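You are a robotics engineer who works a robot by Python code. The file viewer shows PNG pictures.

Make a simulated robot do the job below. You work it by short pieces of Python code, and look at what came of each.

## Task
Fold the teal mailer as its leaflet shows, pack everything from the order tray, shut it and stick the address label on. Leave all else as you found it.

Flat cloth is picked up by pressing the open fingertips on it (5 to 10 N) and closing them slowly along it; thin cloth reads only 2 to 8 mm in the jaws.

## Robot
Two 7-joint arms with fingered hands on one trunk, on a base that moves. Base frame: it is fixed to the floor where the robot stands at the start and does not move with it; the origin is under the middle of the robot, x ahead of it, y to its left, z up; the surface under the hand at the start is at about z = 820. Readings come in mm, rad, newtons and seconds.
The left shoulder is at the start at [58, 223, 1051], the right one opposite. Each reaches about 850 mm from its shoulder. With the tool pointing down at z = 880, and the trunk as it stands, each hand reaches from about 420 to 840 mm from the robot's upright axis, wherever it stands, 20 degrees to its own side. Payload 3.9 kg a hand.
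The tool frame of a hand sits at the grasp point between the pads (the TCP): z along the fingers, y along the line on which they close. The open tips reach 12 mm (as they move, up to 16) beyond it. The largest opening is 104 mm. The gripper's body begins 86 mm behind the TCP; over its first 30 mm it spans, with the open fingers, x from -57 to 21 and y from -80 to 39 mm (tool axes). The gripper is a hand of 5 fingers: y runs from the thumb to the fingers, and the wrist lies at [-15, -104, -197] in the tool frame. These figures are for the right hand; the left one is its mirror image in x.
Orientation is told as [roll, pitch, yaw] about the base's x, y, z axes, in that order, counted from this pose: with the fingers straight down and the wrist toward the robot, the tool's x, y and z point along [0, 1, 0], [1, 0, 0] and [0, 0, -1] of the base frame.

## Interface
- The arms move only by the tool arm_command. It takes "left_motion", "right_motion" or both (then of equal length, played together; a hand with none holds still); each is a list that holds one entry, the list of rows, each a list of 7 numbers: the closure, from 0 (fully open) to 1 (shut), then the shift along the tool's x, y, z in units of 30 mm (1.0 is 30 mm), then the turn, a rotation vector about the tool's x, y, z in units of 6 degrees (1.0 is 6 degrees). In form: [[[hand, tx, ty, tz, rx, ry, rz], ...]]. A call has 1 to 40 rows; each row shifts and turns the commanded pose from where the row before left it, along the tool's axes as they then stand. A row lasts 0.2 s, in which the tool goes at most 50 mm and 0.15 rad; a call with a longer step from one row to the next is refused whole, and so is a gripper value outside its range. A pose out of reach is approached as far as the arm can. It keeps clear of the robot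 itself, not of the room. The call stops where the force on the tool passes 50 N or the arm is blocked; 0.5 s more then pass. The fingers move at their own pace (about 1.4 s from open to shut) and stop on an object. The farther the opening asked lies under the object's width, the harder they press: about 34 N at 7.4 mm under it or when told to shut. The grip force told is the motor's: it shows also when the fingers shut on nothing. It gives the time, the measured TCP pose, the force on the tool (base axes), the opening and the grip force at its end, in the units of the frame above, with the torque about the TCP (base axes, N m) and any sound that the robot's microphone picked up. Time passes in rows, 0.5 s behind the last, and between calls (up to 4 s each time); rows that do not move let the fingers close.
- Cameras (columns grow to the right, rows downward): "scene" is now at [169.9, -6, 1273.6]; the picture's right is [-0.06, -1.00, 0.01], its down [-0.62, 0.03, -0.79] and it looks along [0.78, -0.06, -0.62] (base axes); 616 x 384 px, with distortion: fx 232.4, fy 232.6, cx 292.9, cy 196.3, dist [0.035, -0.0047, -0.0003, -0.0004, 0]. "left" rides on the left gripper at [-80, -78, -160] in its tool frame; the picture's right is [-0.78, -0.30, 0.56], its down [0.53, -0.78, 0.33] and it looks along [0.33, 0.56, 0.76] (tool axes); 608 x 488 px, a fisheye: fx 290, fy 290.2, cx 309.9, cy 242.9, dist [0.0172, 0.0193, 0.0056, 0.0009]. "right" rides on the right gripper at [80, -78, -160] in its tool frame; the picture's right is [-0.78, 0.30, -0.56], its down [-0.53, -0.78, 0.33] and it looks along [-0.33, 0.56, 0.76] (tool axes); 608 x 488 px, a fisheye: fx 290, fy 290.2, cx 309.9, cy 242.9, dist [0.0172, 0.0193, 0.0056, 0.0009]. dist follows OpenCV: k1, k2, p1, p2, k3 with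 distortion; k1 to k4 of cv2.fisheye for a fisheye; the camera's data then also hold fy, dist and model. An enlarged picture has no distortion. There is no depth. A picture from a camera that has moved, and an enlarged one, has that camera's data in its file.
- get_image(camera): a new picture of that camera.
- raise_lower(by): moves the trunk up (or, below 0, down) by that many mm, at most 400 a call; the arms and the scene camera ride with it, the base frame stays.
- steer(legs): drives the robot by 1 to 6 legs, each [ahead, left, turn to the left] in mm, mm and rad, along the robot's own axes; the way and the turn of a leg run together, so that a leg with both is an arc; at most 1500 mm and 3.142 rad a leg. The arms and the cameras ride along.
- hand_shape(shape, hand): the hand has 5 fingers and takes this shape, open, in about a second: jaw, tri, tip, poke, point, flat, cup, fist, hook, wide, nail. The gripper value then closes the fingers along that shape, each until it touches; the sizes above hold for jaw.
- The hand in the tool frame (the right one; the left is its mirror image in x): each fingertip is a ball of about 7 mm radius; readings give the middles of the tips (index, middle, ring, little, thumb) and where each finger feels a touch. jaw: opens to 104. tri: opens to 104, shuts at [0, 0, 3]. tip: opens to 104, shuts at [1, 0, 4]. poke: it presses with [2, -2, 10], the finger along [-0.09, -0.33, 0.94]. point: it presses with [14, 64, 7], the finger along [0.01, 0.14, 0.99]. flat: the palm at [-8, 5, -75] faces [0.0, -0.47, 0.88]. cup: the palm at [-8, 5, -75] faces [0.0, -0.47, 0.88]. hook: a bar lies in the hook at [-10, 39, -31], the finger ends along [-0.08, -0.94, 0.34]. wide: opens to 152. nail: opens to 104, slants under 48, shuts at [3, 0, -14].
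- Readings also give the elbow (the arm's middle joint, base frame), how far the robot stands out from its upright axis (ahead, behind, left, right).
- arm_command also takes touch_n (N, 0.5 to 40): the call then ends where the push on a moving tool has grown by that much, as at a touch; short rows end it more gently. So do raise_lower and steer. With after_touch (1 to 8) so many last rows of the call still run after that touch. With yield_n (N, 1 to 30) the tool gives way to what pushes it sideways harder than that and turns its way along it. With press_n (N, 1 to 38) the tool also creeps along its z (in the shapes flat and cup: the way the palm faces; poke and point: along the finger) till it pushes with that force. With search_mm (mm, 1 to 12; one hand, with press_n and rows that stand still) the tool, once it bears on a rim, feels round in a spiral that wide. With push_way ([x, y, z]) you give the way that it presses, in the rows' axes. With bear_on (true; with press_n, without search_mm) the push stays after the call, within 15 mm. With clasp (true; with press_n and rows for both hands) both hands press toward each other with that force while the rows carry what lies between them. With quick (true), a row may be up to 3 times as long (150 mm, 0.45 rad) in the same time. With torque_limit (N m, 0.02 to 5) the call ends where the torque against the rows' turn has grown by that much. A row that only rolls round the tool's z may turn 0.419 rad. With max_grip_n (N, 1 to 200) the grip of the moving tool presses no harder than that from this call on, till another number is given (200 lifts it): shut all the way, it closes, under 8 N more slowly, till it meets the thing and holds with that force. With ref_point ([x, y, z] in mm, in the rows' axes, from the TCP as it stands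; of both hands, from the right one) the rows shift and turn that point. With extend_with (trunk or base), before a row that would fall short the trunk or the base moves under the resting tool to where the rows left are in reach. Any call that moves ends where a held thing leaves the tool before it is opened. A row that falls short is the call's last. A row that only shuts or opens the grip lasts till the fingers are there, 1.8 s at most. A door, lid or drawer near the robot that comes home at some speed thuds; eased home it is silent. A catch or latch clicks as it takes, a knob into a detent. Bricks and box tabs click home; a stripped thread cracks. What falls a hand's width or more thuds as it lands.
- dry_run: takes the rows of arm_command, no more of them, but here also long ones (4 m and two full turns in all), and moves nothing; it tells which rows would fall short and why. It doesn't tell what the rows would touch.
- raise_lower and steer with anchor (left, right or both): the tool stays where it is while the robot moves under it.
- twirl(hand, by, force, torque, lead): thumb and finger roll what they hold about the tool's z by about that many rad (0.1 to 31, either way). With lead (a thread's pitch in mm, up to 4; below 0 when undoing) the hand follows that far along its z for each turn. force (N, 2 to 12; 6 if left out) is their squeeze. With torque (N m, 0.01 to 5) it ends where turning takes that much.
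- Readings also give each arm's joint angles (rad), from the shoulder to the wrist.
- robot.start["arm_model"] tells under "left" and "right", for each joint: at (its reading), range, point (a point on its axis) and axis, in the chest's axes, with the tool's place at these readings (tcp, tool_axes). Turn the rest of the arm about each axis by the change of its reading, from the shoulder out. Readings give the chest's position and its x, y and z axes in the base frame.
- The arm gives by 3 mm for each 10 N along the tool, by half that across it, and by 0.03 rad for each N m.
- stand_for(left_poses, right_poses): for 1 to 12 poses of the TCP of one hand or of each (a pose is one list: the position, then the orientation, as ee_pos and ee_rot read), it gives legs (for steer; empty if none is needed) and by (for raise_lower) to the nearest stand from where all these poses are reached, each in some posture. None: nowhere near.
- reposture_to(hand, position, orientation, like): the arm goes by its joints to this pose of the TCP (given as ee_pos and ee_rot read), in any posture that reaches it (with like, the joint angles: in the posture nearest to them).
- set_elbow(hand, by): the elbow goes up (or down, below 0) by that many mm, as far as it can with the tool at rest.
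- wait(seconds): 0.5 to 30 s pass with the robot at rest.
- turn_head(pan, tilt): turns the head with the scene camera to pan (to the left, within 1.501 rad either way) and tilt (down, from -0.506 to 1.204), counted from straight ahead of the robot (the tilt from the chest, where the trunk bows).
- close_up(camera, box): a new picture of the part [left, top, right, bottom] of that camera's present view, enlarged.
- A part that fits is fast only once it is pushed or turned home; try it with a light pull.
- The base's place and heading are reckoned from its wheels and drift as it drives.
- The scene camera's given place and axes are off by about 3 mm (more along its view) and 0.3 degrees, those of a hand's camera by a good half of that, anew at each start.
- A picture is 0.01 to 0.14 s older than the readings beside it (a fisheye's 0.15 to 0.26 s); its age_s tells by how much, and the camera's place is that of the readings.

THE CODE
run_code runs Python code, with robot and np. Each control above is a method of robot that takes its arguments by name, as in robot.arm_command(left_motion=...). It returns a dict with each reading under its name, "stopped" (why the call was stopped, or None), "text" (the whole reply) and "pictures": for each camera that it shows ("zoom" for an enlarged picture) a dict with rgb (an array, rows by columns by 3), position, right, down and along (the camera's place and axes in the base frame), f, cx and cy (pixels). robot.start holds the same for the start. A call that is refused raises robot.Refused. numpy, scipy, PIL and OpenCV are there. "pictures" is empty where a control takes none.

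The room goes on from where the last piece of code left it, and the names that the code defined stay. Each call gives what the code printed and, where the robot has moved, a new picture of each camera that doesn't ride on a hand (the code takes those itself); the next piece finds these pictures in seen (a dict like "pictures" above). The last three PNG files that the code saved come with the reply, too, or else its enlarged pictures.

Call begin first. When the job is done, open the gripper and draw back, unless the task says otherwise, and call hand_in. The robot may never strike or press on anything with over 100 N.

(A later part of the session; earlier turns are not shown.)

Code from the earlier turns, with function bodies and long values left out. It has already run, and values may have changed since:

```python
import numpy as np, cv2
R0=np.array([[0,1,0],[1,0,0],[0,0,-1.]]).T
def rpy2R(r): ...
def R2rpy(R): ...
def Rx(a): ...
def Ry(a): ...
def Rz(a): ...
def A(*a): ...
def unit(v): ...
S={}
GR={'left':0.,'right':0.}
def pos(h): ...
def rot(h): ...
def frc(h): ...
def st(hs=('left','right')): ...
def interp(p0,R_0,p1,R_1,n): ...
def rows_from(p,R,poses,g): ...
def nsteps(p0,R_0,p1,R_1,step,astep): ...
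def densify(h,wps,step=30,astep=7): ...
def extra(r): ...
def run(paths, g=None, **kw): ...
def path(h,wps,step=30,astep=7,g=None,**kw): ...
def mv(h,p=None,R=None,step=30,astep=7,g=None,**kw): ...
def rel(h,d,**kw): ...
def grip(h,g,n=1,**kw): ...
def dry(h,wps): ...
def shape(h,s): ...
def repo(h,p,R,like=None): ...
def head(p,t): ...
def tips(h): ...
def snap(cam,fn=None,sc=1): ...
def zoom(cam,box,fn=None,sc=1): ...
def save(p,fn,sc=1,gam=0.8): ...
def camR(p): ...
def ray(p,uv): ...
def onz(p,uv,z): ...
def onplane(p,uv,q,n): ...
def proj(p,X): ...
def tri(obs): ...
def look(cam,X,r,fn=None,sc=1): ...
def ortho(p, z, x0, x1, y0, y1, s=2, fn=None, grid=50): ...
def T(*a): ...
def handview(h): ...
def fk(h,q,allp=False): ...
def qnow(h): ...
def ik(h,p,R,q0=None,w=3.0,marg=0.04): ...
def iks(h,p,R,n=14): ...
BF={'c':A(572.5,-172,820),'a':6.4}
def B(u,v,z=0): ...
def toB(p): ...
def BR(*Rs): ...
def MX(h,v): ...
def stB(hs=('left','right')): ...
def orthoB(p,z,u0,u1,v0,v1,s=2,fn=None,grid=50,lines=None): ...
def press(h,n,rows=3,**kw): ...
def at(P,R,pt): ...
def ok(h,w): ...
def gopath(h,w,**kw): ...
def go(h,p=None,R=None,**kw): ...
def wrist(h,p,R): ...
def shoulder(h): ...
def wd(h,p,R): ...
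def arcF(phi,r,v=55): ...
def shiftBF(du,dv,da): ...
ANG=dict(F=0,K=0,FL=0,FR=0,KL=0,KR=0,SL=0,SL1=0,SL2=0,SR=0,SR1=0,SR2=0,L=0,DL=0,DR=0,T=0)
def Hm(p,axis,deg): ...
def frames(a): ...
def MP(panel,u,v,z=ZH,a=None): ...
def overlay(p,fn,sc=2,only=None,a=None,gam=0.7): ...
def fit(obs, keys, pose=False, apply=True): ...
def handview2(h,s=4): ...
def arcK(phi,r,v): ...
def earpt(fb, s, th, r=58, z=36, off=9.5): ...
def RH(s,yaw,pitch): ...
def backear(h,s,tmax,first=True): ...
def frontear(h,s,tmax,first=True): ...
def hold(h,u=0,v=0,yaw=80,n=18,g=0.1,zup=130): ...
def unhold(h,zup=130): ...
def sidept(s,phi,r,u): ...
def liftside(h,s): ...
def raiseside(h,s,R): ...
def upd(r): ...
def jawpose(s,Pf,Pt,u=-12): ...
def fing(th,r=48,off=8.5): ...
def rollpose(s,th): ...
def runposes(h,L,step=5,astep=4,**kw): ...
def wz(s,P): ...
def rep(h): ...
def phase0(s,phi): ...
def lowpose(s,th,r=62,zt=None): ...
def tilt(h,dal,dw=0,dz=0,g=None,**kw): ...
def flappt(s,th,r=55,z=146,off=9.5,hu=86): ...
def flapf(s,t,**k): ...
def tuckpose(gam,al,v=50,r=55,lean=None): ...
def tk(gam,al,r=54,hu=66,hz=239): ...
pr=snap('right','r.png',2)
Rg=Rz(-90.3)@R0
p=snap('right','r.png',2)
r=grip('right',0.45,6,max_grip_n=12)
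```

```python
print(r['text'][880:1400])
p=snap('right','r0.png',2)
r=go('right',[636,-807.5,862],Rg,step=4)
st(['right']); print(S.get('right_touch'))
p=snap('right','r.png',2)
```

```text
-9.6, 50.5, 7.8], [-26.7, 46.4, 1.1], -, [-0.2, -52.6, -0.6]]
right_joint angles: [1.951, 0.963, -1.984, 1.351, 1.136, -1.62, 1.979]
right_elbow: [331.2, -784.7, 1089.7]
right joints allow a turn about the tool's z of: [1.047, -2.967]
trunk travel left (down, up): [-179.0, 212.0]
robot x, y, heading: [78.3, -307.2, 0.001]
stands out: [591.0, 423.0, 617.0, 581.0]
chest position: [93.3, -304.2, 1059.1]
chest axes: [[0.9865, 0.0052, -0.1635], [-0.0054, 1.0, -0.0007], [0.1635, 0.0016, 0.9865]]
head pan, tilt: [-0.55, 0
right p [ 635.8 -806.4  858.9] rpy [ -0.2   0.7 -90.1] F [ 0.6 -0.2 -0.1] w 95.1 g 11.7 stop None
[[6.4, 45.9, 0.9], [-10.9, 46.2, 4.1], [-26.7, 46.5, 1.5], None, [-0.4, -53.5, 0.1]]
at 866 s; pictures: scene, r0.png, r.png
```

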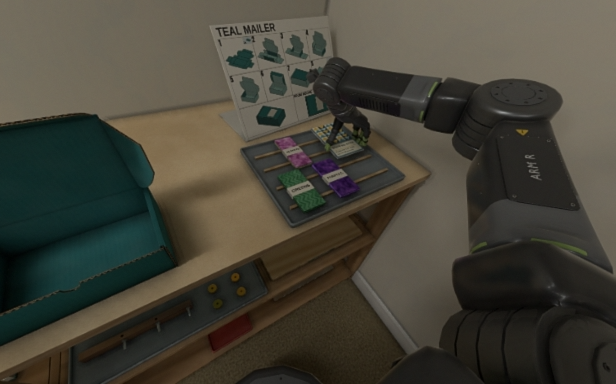

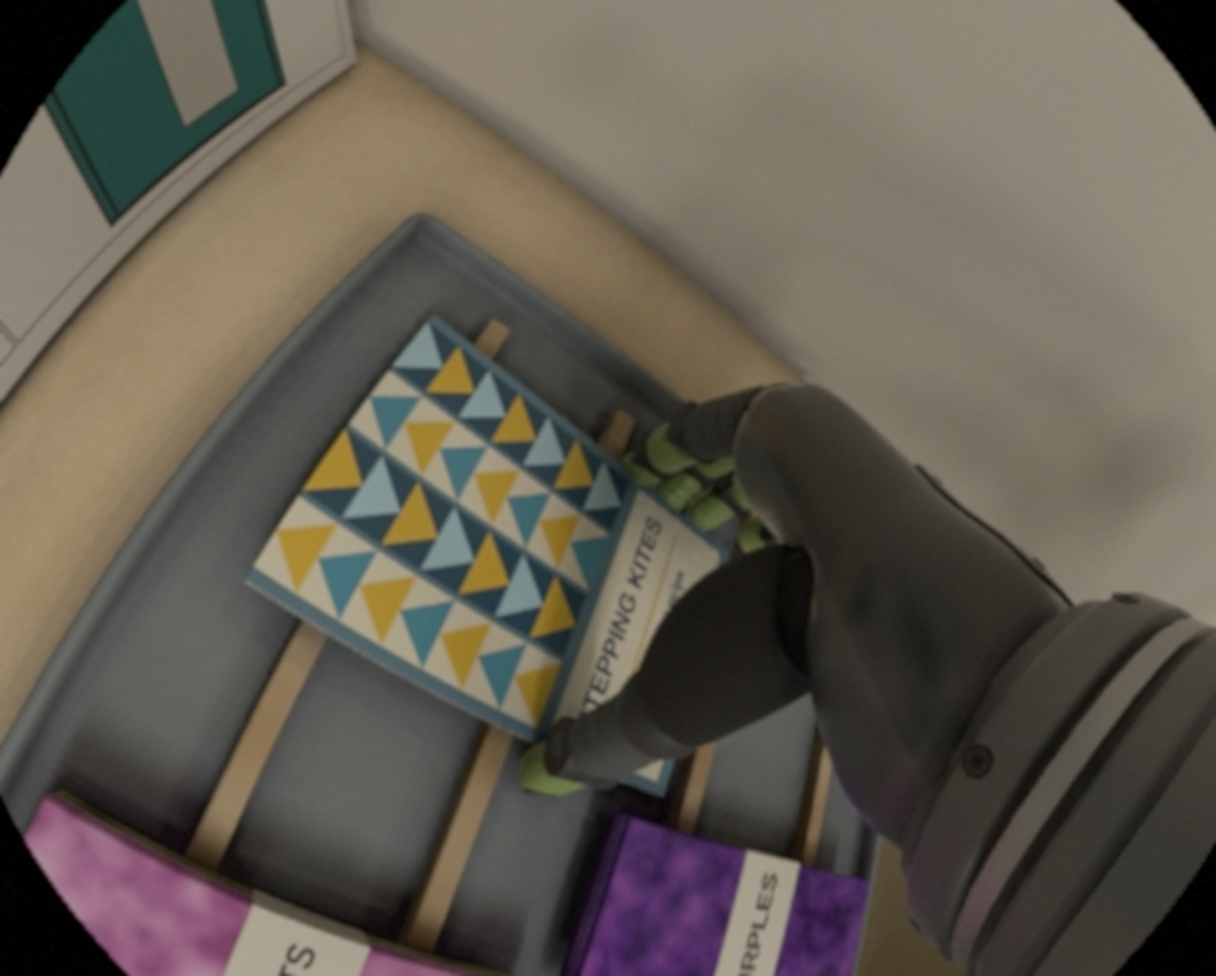

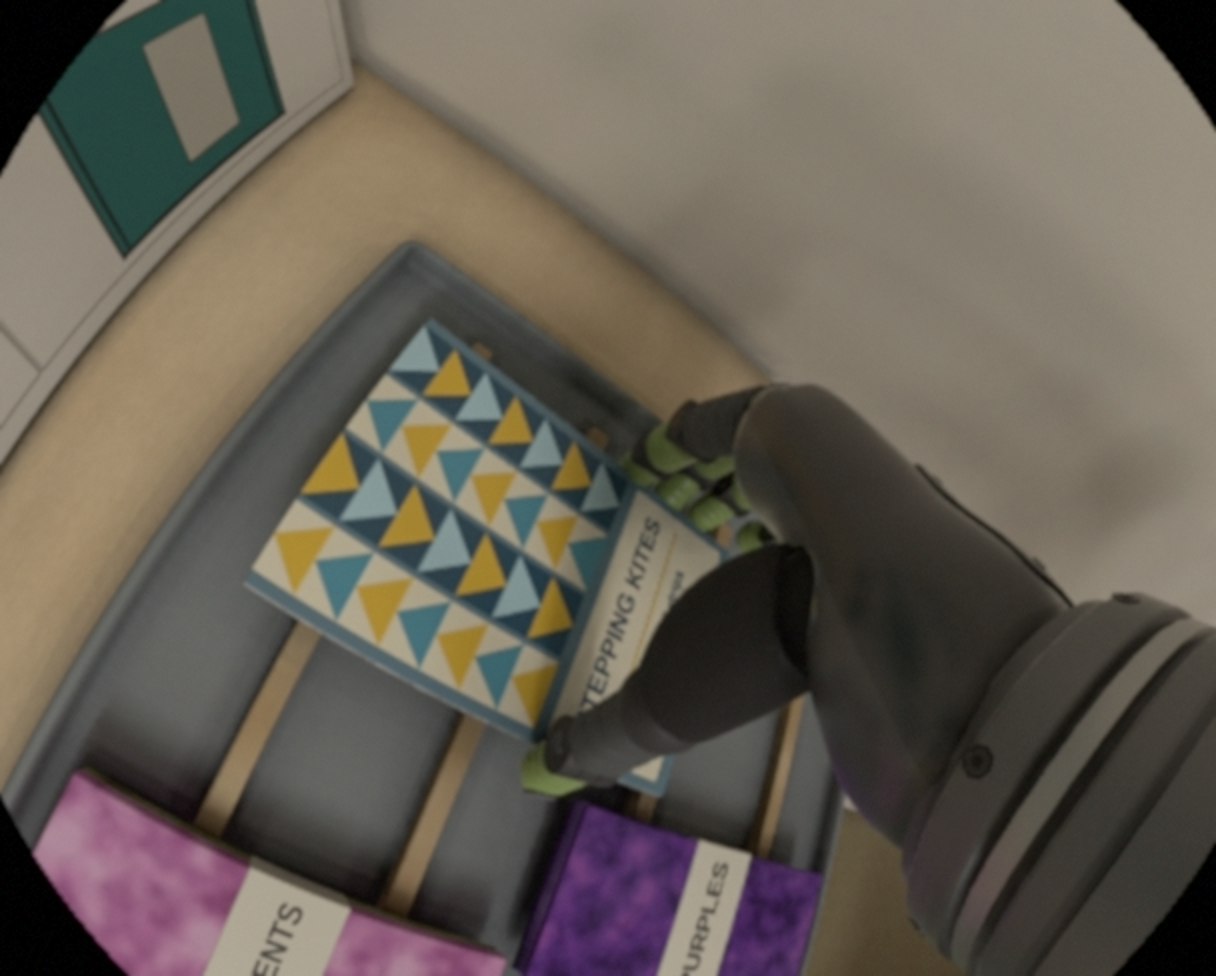

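```python
go('right',[625,-790,915],Rg,step=10)
head(0.25,0.72)
zs=zoom('scene',[150,60,470,300],'zs.png',2)
overlay(zs,'ov.png',sc=2)
print(BF,ANG, zs['rgb'].shape)
```

```text
{'c': array([ 571.65, -163.32,  820.  ]), 'a': np.float64(1.3106795026702232)} {'F': np.float64(88.20531277950879), 'K': 89, 'FL': 90, 'FR': 90, 'KL': 88, 'KR': 91, 'SL': 90, 'SL1': 90, 'SL2': 90, 'SR': 90, 'SR1': 90, 'SR2': 90, 'L': 6, 'DL': np.float64(61.62996427028792), 'DR': np.float64(58.09865661979865), 'T': 51} (385, 616, 3)
at 869 s; pictures: scene, zs.png, ov.png
```

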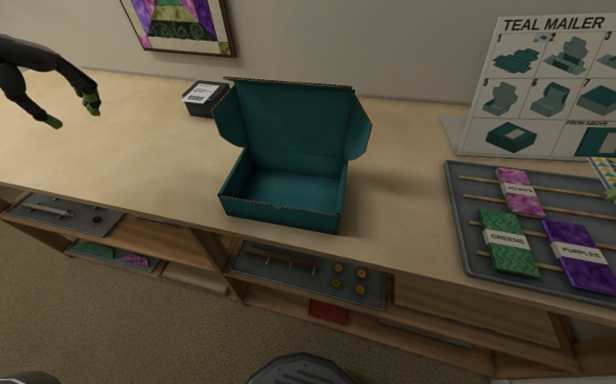

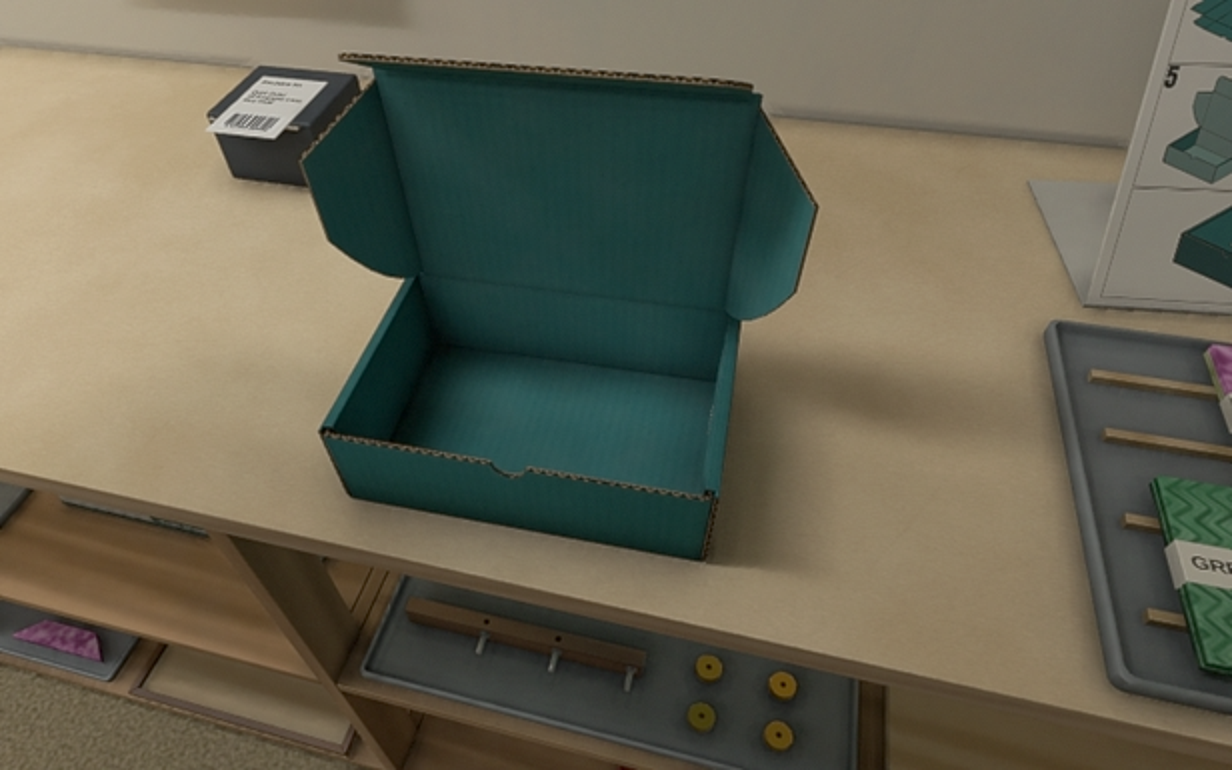

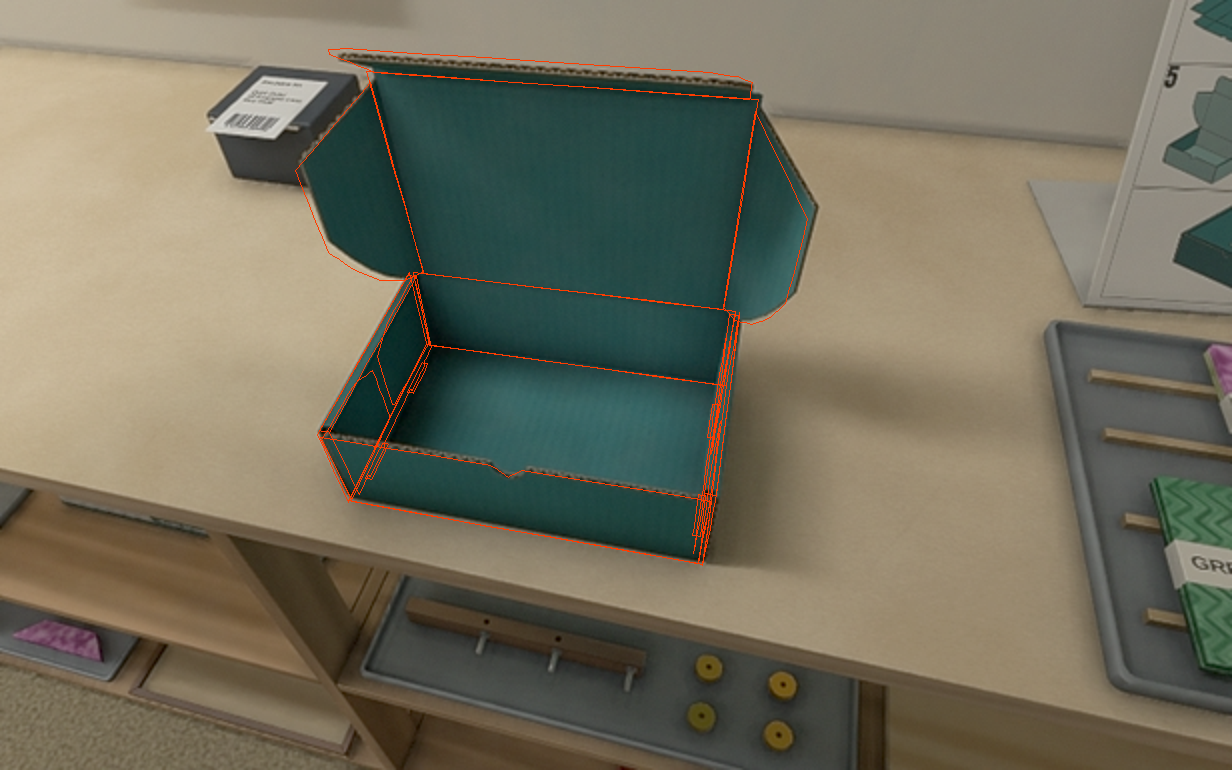

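```python
fit([(zs,2,'F',(-158,123.5),(326,434)),(zs,2,'F',(-158,-123.5),(711,497)),(zs,2,'F',(-82.5,126.5),(350,496)),(zs,2,'F',(-82.5,-126.5),(706,559)),
     (zs,2,'L',(320,115),(376,70)),(zs,2,'L',(320,-115),(758,96)),(zs,2,'DL',(290,181.5),(302,162)),(zs,2,'DR',(290,-181.5),(816,208))],['L','DL','DR'],pose=True)
print(BF,ANG['L'],ANG['DL'],ANG['DR'])
Rb=BR()
print(Rb.round(2))
w=[([600,-700,960],Rz(-75)@R0),([520,-480,970],Rz(-40)@R0),([490,-300,960],Rz(-10)@R0),(B(-70,-26,135),Rb),(B(3,-26,110),Rb),(B(3,-26,14),Rb)]
print(dry('right',w))
for q,Q in w: print(wd('right',np.array(q,float),Q))
```

```text
{'L': 5.0, 'DL': 61.8, 'DR': 55.2, 'du': 3.8, 'dv': -1.0, 'da': -0.2} res [-1. -2.  1. -0.  2.  0. -2.  1. -3. -4.  3. -2. -1.  2.  0.  1.]
{'c': array([ 575.51, -164.24,  820.  ]), 'a': np.float64(1.1526434485288521)} 4.981262972081031 61.84483234142241 55.196450755547225
[[-0.02  1.    0.  ]
 [ 1.    0.02  0.  ]
 [ 0.    0.   -1.  ]]
every row is in reach
right fingertips at the last pose, as now bent (base frame): [[632.0, -182.0, 827.0], [633.0, -199.0, 827.0], [634.0, -215.0, 830.0], [627.0, -230.0, 844.0], [522.0, -190.0, 829.0]]
445
334
356
428
474
469
at 869 s; pictures: scene
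```

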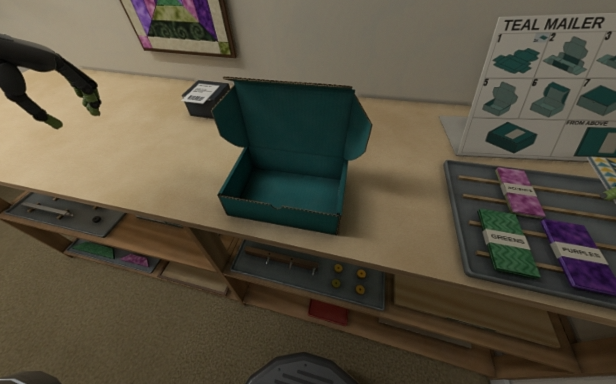

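```python
w=[([600,-700,950],Rz(-75)@R0),([520,-500,950],Rz(-35)@R0),(B(-78,-250,125),BR(Rz(-5))),(B(-78,-60,125),Rb),(B(-30,-28,120),Rb)]
gopath('right',w,step=22,astep=5)
st(['right']); stB(['right'])
p=snap('right','r.png',2)
```

```text
right p [ 547.6 -192.3  934.8] rpy [-0.5 -0.3  1. ] F [-0.5 -0.4  0.3] w 95.0 g 12.0 stop None
right tcpB [-28.5 -27.5 114.8] FB [-0.5 -0.4  0.3] w 95.0 g 12.0 q [ 2.08  0.02 -1.69  1.69  1.26 -1.49  1.69] stop None
at 876 s; pictures: scene, r.png
```

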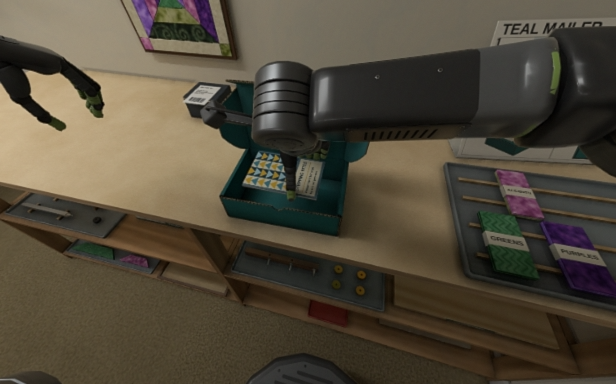

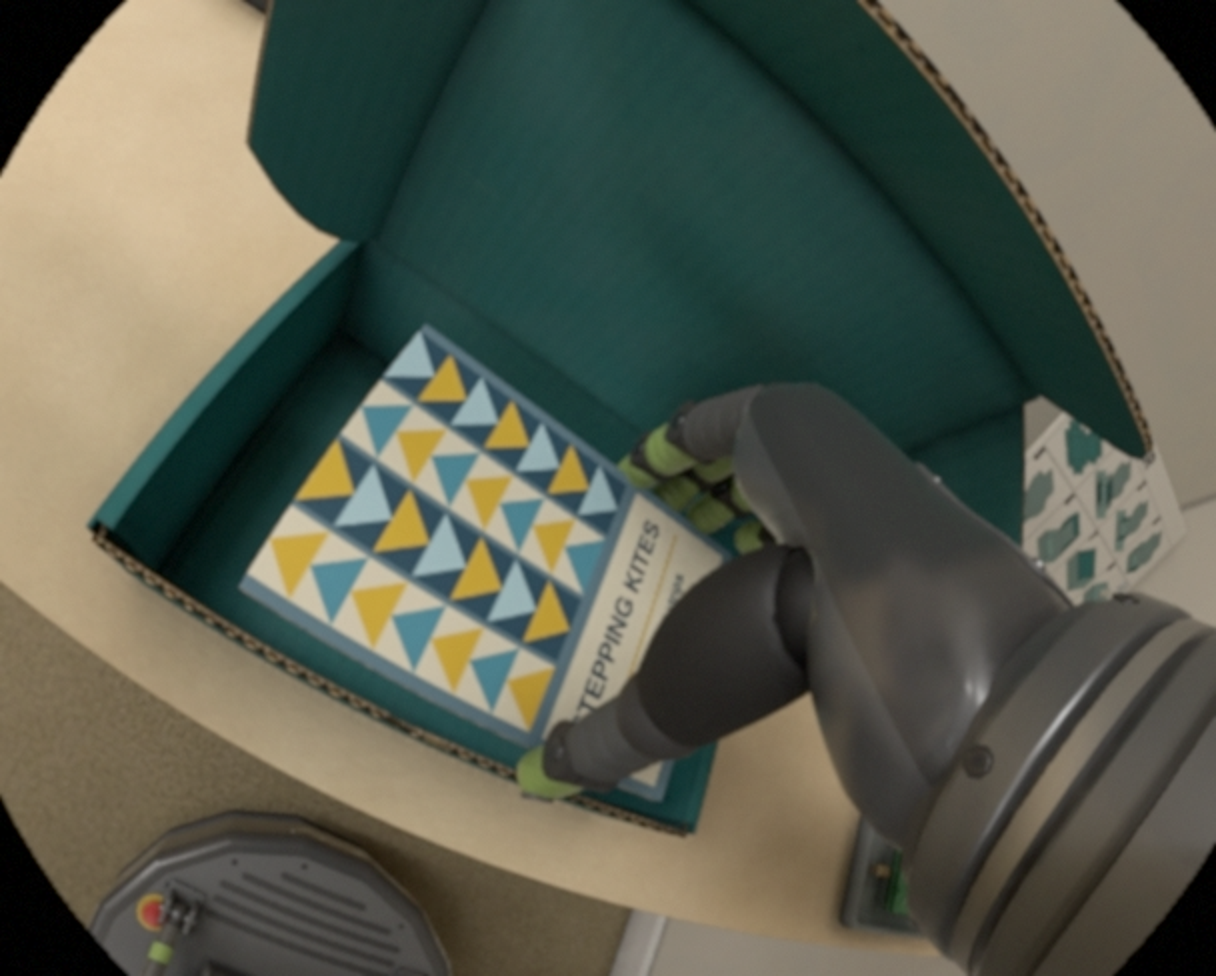

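```python
overlay(p,'ov.png',sc=2)
print(toB(onz(p,np.array((97,533))/2,896)).round(1), toB(onz(p,np.array((690,830))/2,896)).round(1))
```

```text
[-88.9 126.2  76. ] [ -88.3 -124.2   76. ]
at 876 s; pictures: ov.png
```

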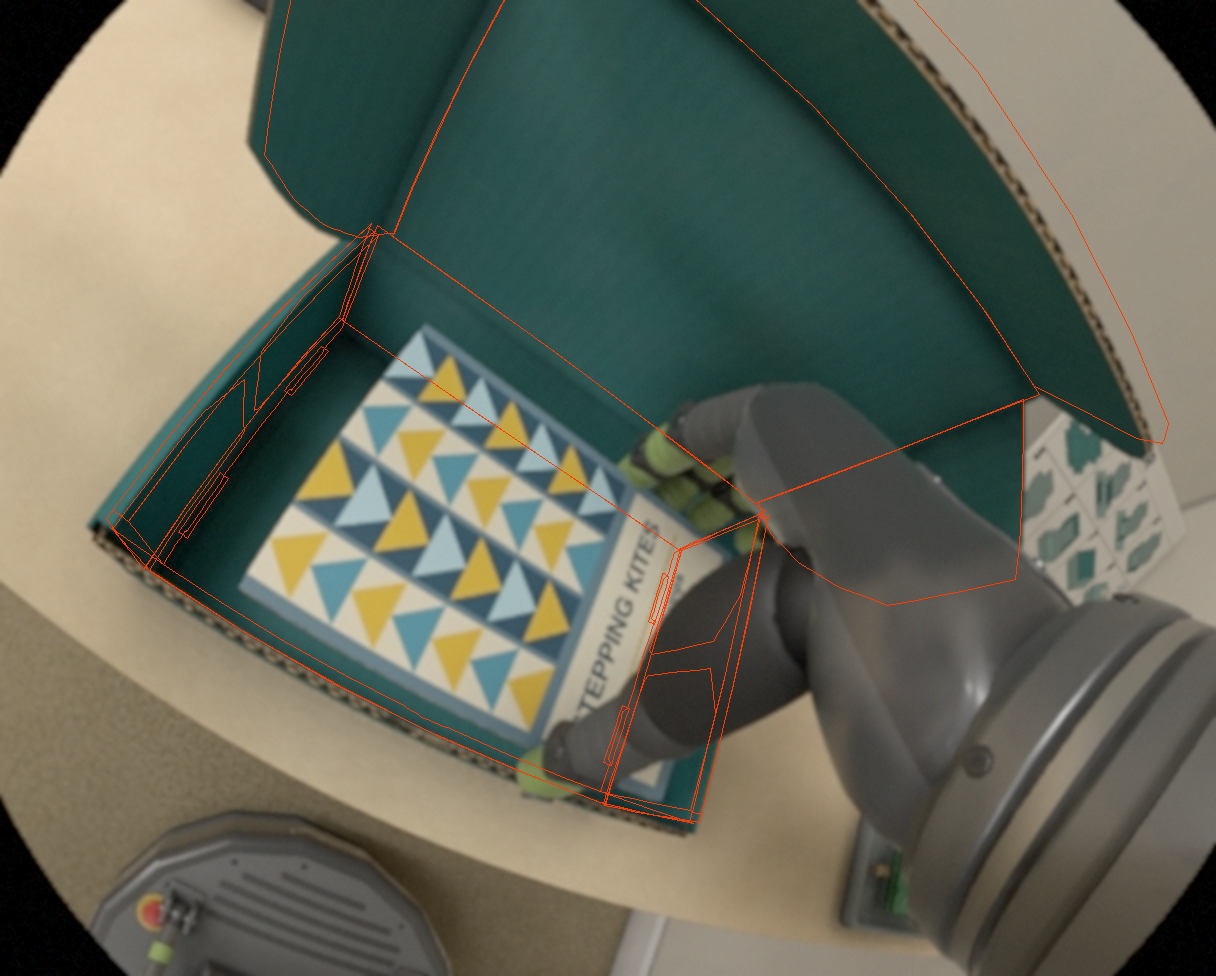

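```python
shiftBF(-4,0.5,0)
Rb=BR()
r=gopath('right',[(B(-6,-26,98),Rb),(B(-5,-26,60),Rb)],step=8,touch_n=4)
stB(['right'])
p=snap('right','r0.png',2)
if not r['stopped']:
    r=gopath('right',[(B(-2,-26,35),Rb),(B(-2,-26,10),Rb)],step=4,touch_n=2.5)
    stB(['right']); print(np.array([toB(t) for t in tips('right')]).round(1))
    p=snap('right','r.png',2)
```

```text
BF {'c': array([ 571.5 , -163.82,  820.  ]), 'a': np.float64(1.1526434485288521)}
right tcpB [ -3.1 -25.   62.1] FB [ 0.1 -0.3  0.2] w 95.1 g 11.9 q [ 2.01 -0.01 -1.78  1.63  1.19 -1.39  1.7 ] stop None
  >> stopped in row 14 (right hand): the force on the tool changed by as much as was asked; the commanded pose now lies on the row's line, as far along as the tool got
right tcpB [ -2.8 -24.2  14.5] FB [-0.7  0.7  0.3] w 94.7 g 12.6 q [ 1.93 -0.02 -1.84  1.64  1.09 -1.36  1.76] stop stopped in row 14 (right hand): the force on the tool changed by as much as was asked; the commanded pose now lies on the row's line, as far along as the tool got
[[ 46.2 -18.3  10.1]
 [ 46.7 -35.   12.1]
 [ 48.4 -51.2  14.1]
 [ 42.7 -66.5  27.6]
 [-62.7 -24.4  13.3]]
at 883 s; pictures: scene, r0.png, r.png
```

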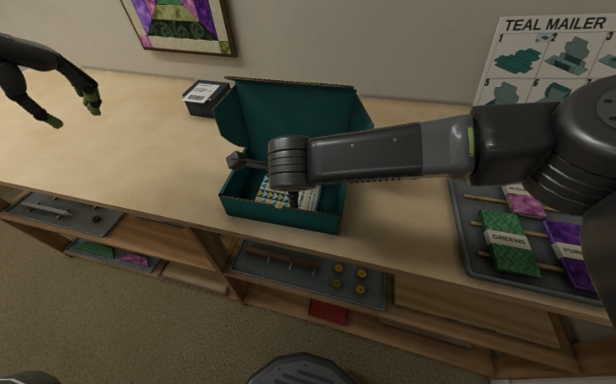

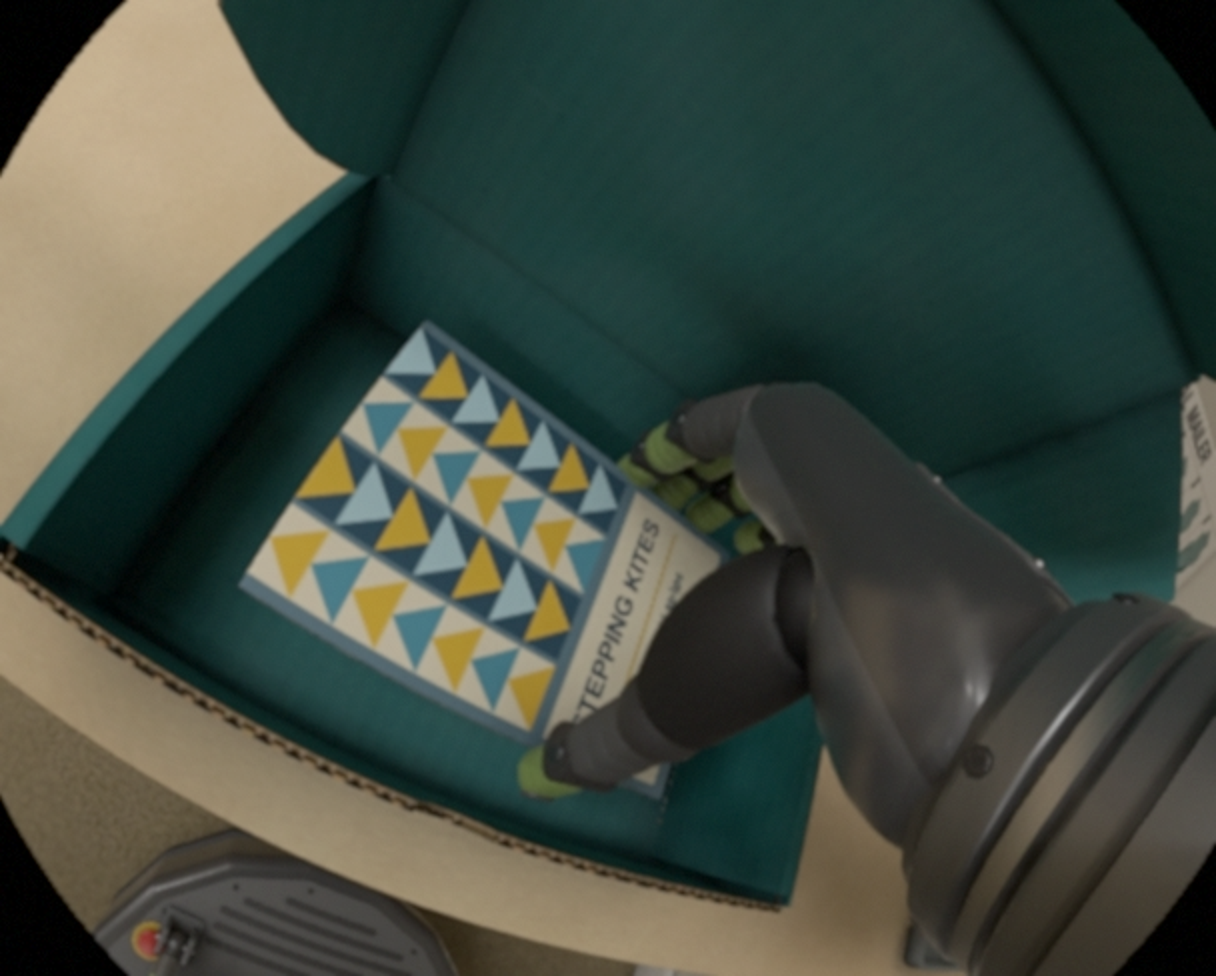

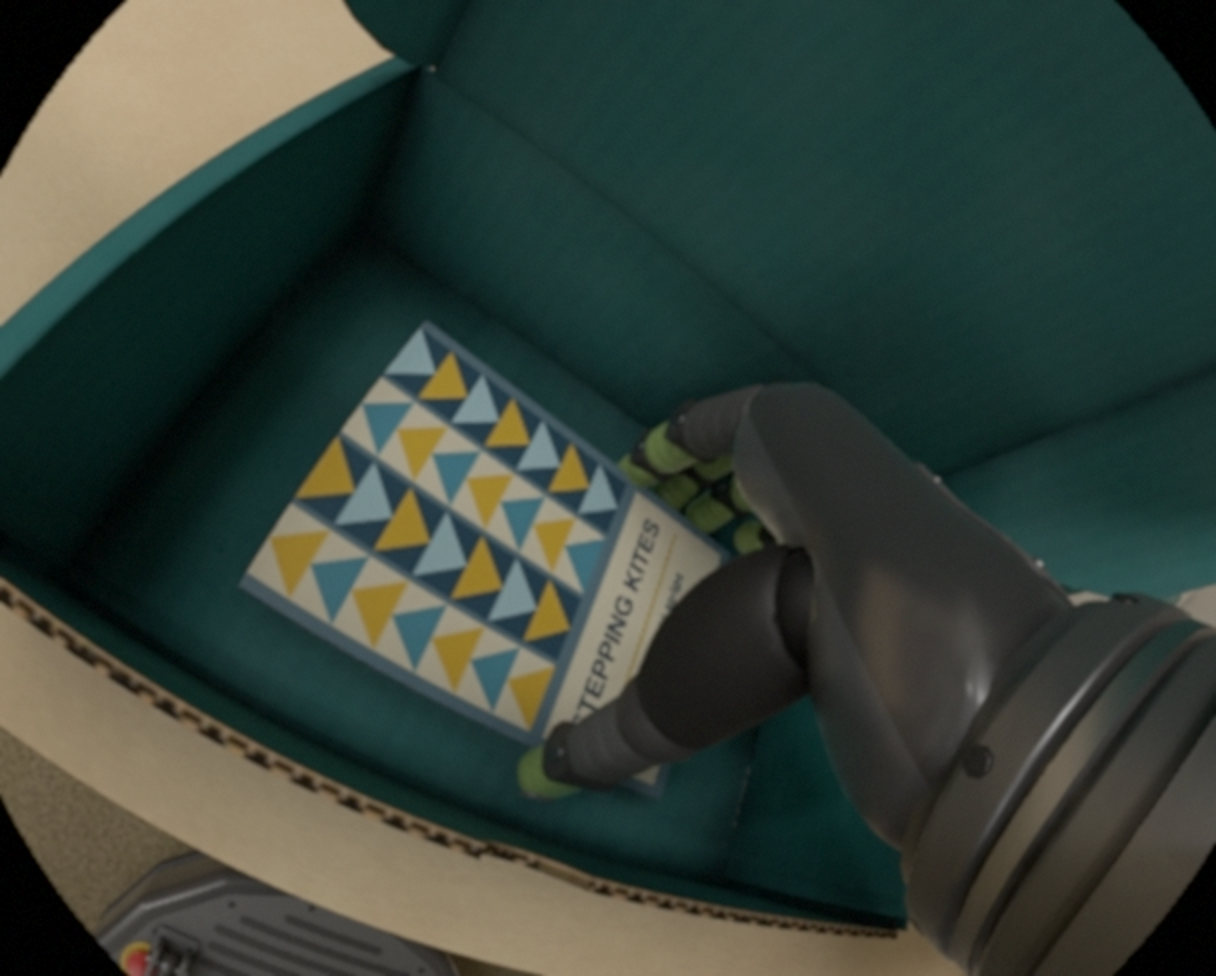

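```python
r=grip('right',0.285,5)
stB(['right']); print(S.get('right_touch'))
p=snap('right','r0.png',2)
gopath('right',[(B(-3,-24,45),Rb)],step=6,touch_n=4)
grip('right',0.55,4)
gopath('right',[(B(-8,-24,100),Rb),(B(-75,-40,130),Rb)],step=15)
stB(['right'])
p=snap('right','r.png',2)
```

```text
right tcpB [ -3.  -24.8  14.1] FB [ 0.1 -0.8 -0.4] w 109.1 g 0.2 q [ 1.93 -0.02 -1.84  1.64  1.09 -1.36  1.76] stop None
None
right tcpB [-76.9 -39.  131. ] FB [0.7 0.2 0. ] w 69.8 g 0.2 q [ 2.14  0.05 -1.63  1.86  1.32 -1.55  1.81] stop None
at 892 s; pictures: scene, r0.png, r.png
```

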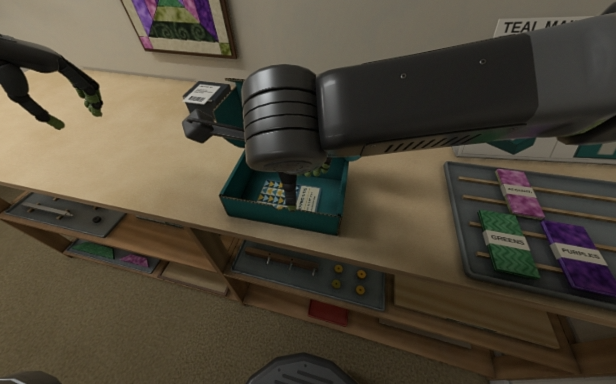

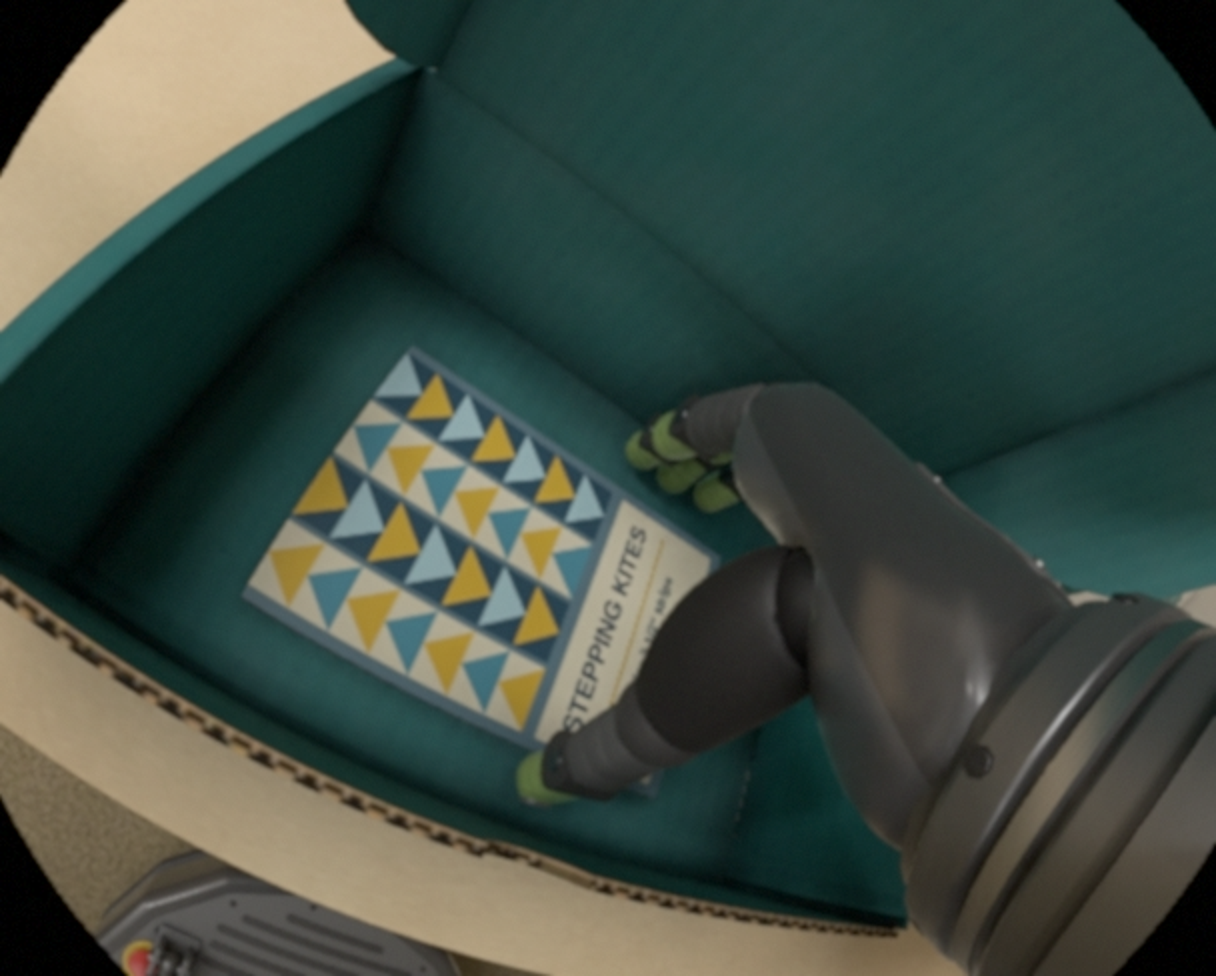

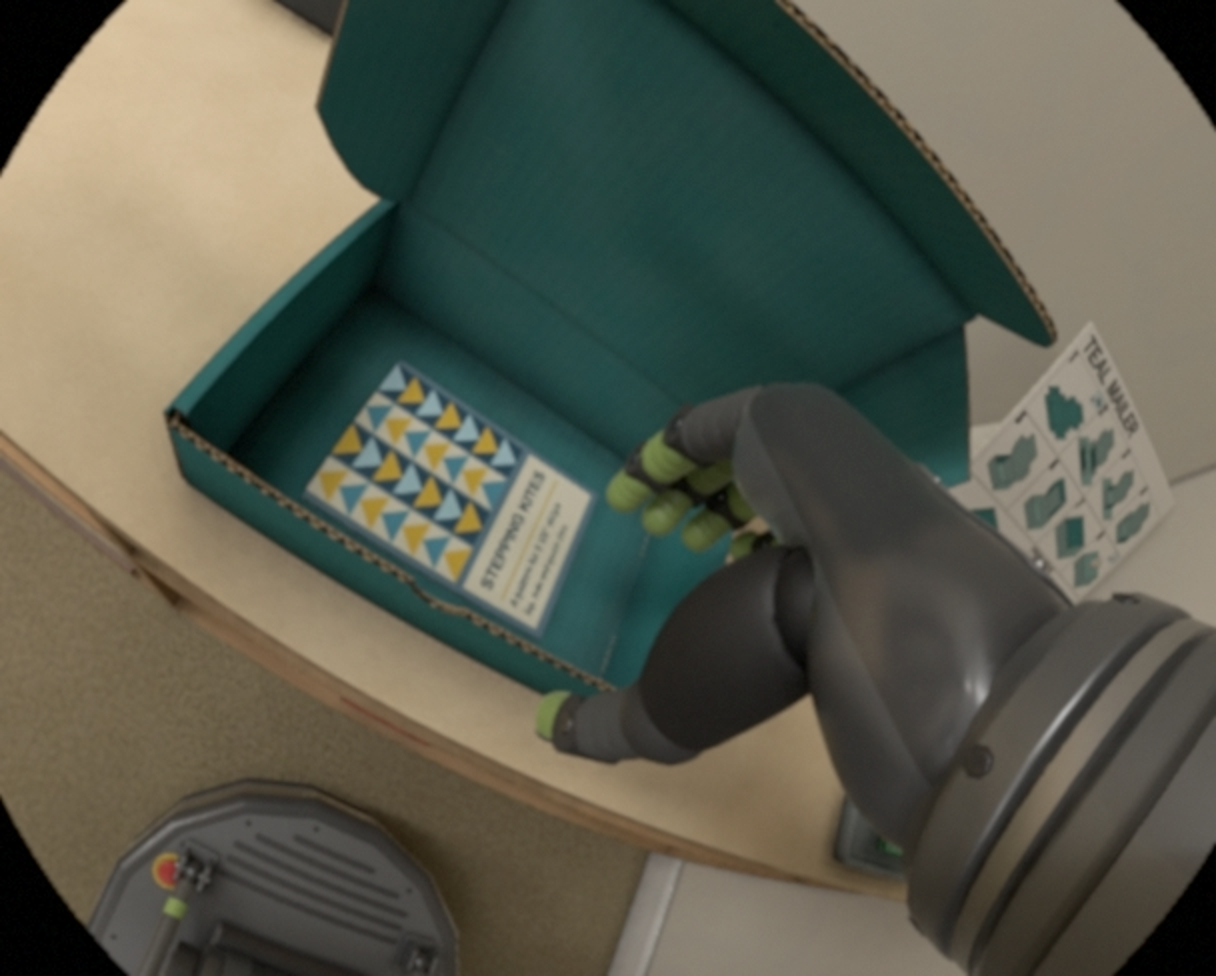

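```python
Rg=Rz(-91)@R0
gopath('right',[(B(-78,-250,130),BR(Rz(-5))),([520,-520,945],Rz(-50)@R0),([535,-615,925],Rg)],step=30,astep=7)
shape('right','jaw'); grip('right',0.15,3)
st(['right'])
pa=snap('right','r.png',2)
ortho(pa,846,440,790,-800,-500,s=2.5,fn='o.png',grid=50)
```

```text
right p [ 534.  -615.8  927.6] rpy [ -0.1   0.1 -91.3] F [-0.5  0.3  0.3] w 85.9 g 0.1 stop None
at 899 s; pictures: scene, r.png, o.png
```

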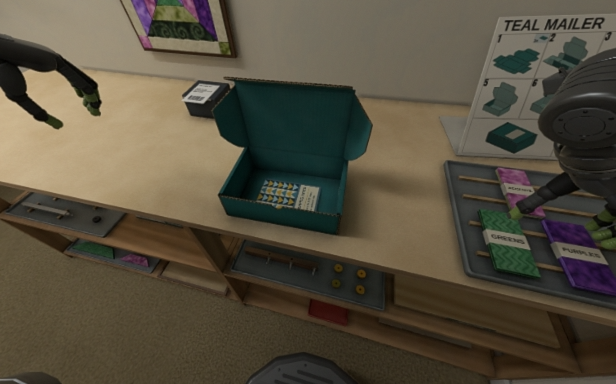

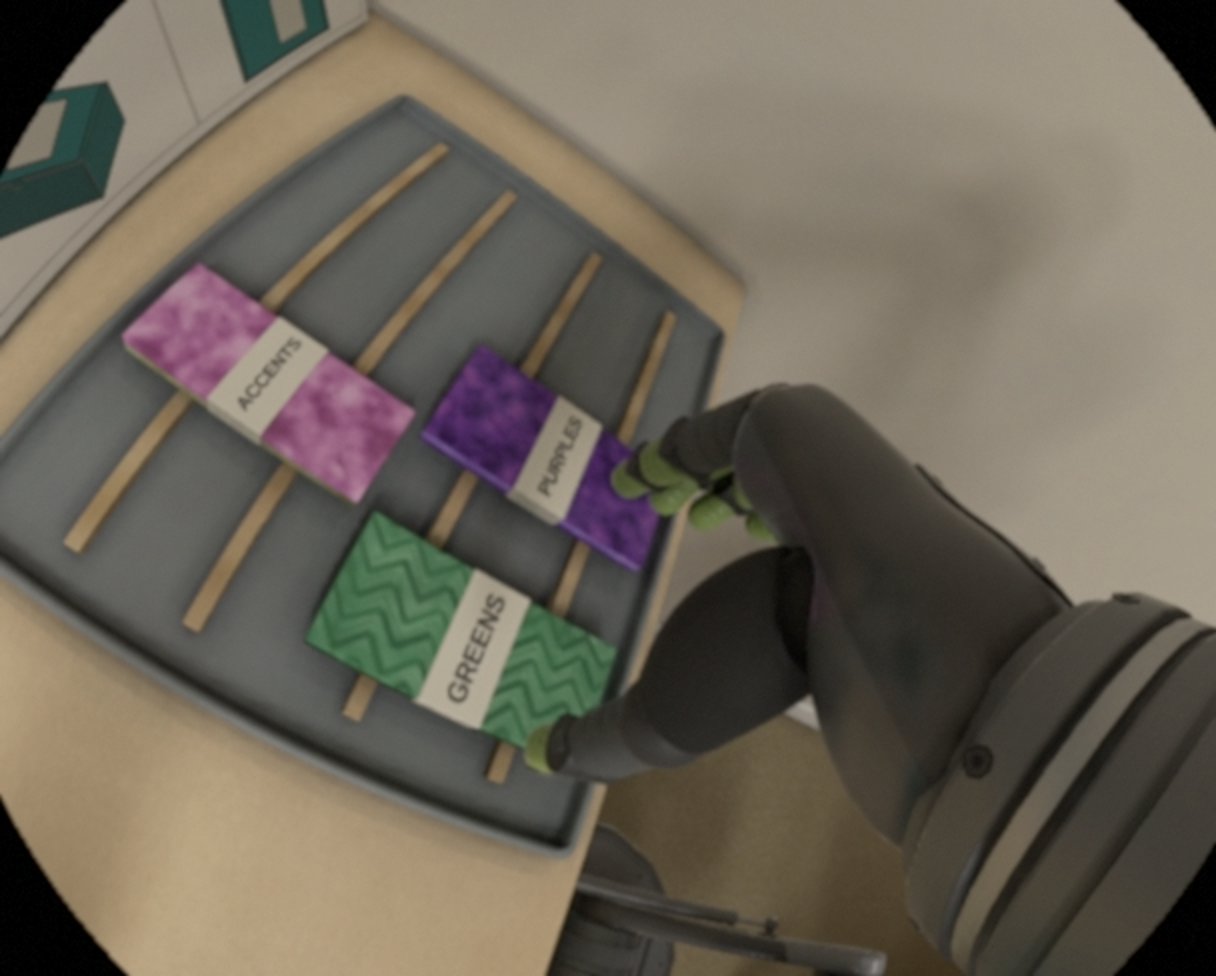

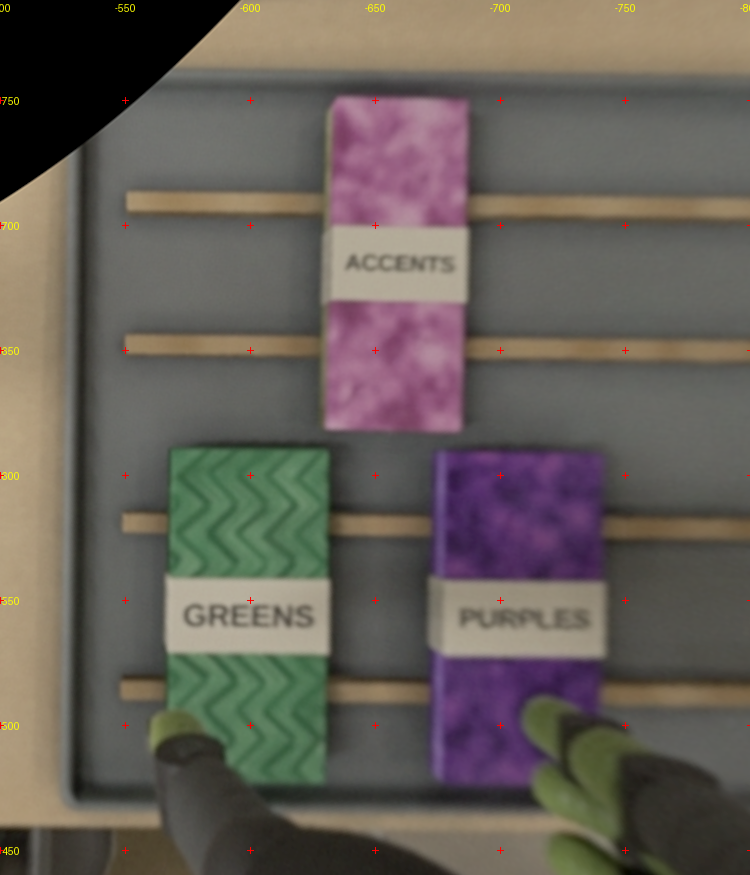

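```python
def pickb(x,y,yaw=-90.7,z=840.5,g0=0.15,gn=10):
    Rg=Rz(yaw)@R0
    if abs(GR['right']-g0)>0.01: grip('right',g0,3)
    go('right',[x,y,875],Rg,step=15)
    r=go('right',[x,y,z+6],Rg,step=5,touch_n=3)
    if r['stopped']: return r
    r=go('right',[x,y,z],Rg,step=3,touch_n=3)
    st(['right'])
    if r['stopped']: return r
    r=grip('right',0.65,6,max_grip_n=gn)
    st(['right']); print(S.get('right_touch'))
    r=go('right',[x,y,z+40],Rg,step=5)
    st(['right']); print(S.get('right_touch'))
    return r
r=pickb(551,-599)
p=snap('right','r.png',2)
```

```text
right p [ 551.8 -600.3  841.5] rpy [ -0.2   0.1 -90.4] F [ 0.  -0.1 -0.3] w 86.0 g 0.1 stop None
right p [ 551.9 -600.2  841.2] rpy [ -0.1   0.1 -90.3] F [0.  0.3 0.1] w 57.3 g 9.9 stop None
[[6.7, 32.4, 3.6], [-11.3, 31.9, 4.1], [-26.9, 31.3, -0.1], None, [0.6, -31.7, 3.4]]
right p [ 549.3 -597.6  878.3] rpy [ -0.1   0.  -90.8] F [0.  0.2 0.3] w 57.3 g 10.3 stop None
[[6.4, 32.1, 4.4], [-11.5, 32.1, 4.1], [-27.4, 31.7, -0.3], None, [0.2, -32.6, 3.2]]
at 907 s; pictures: scene, r.png
```

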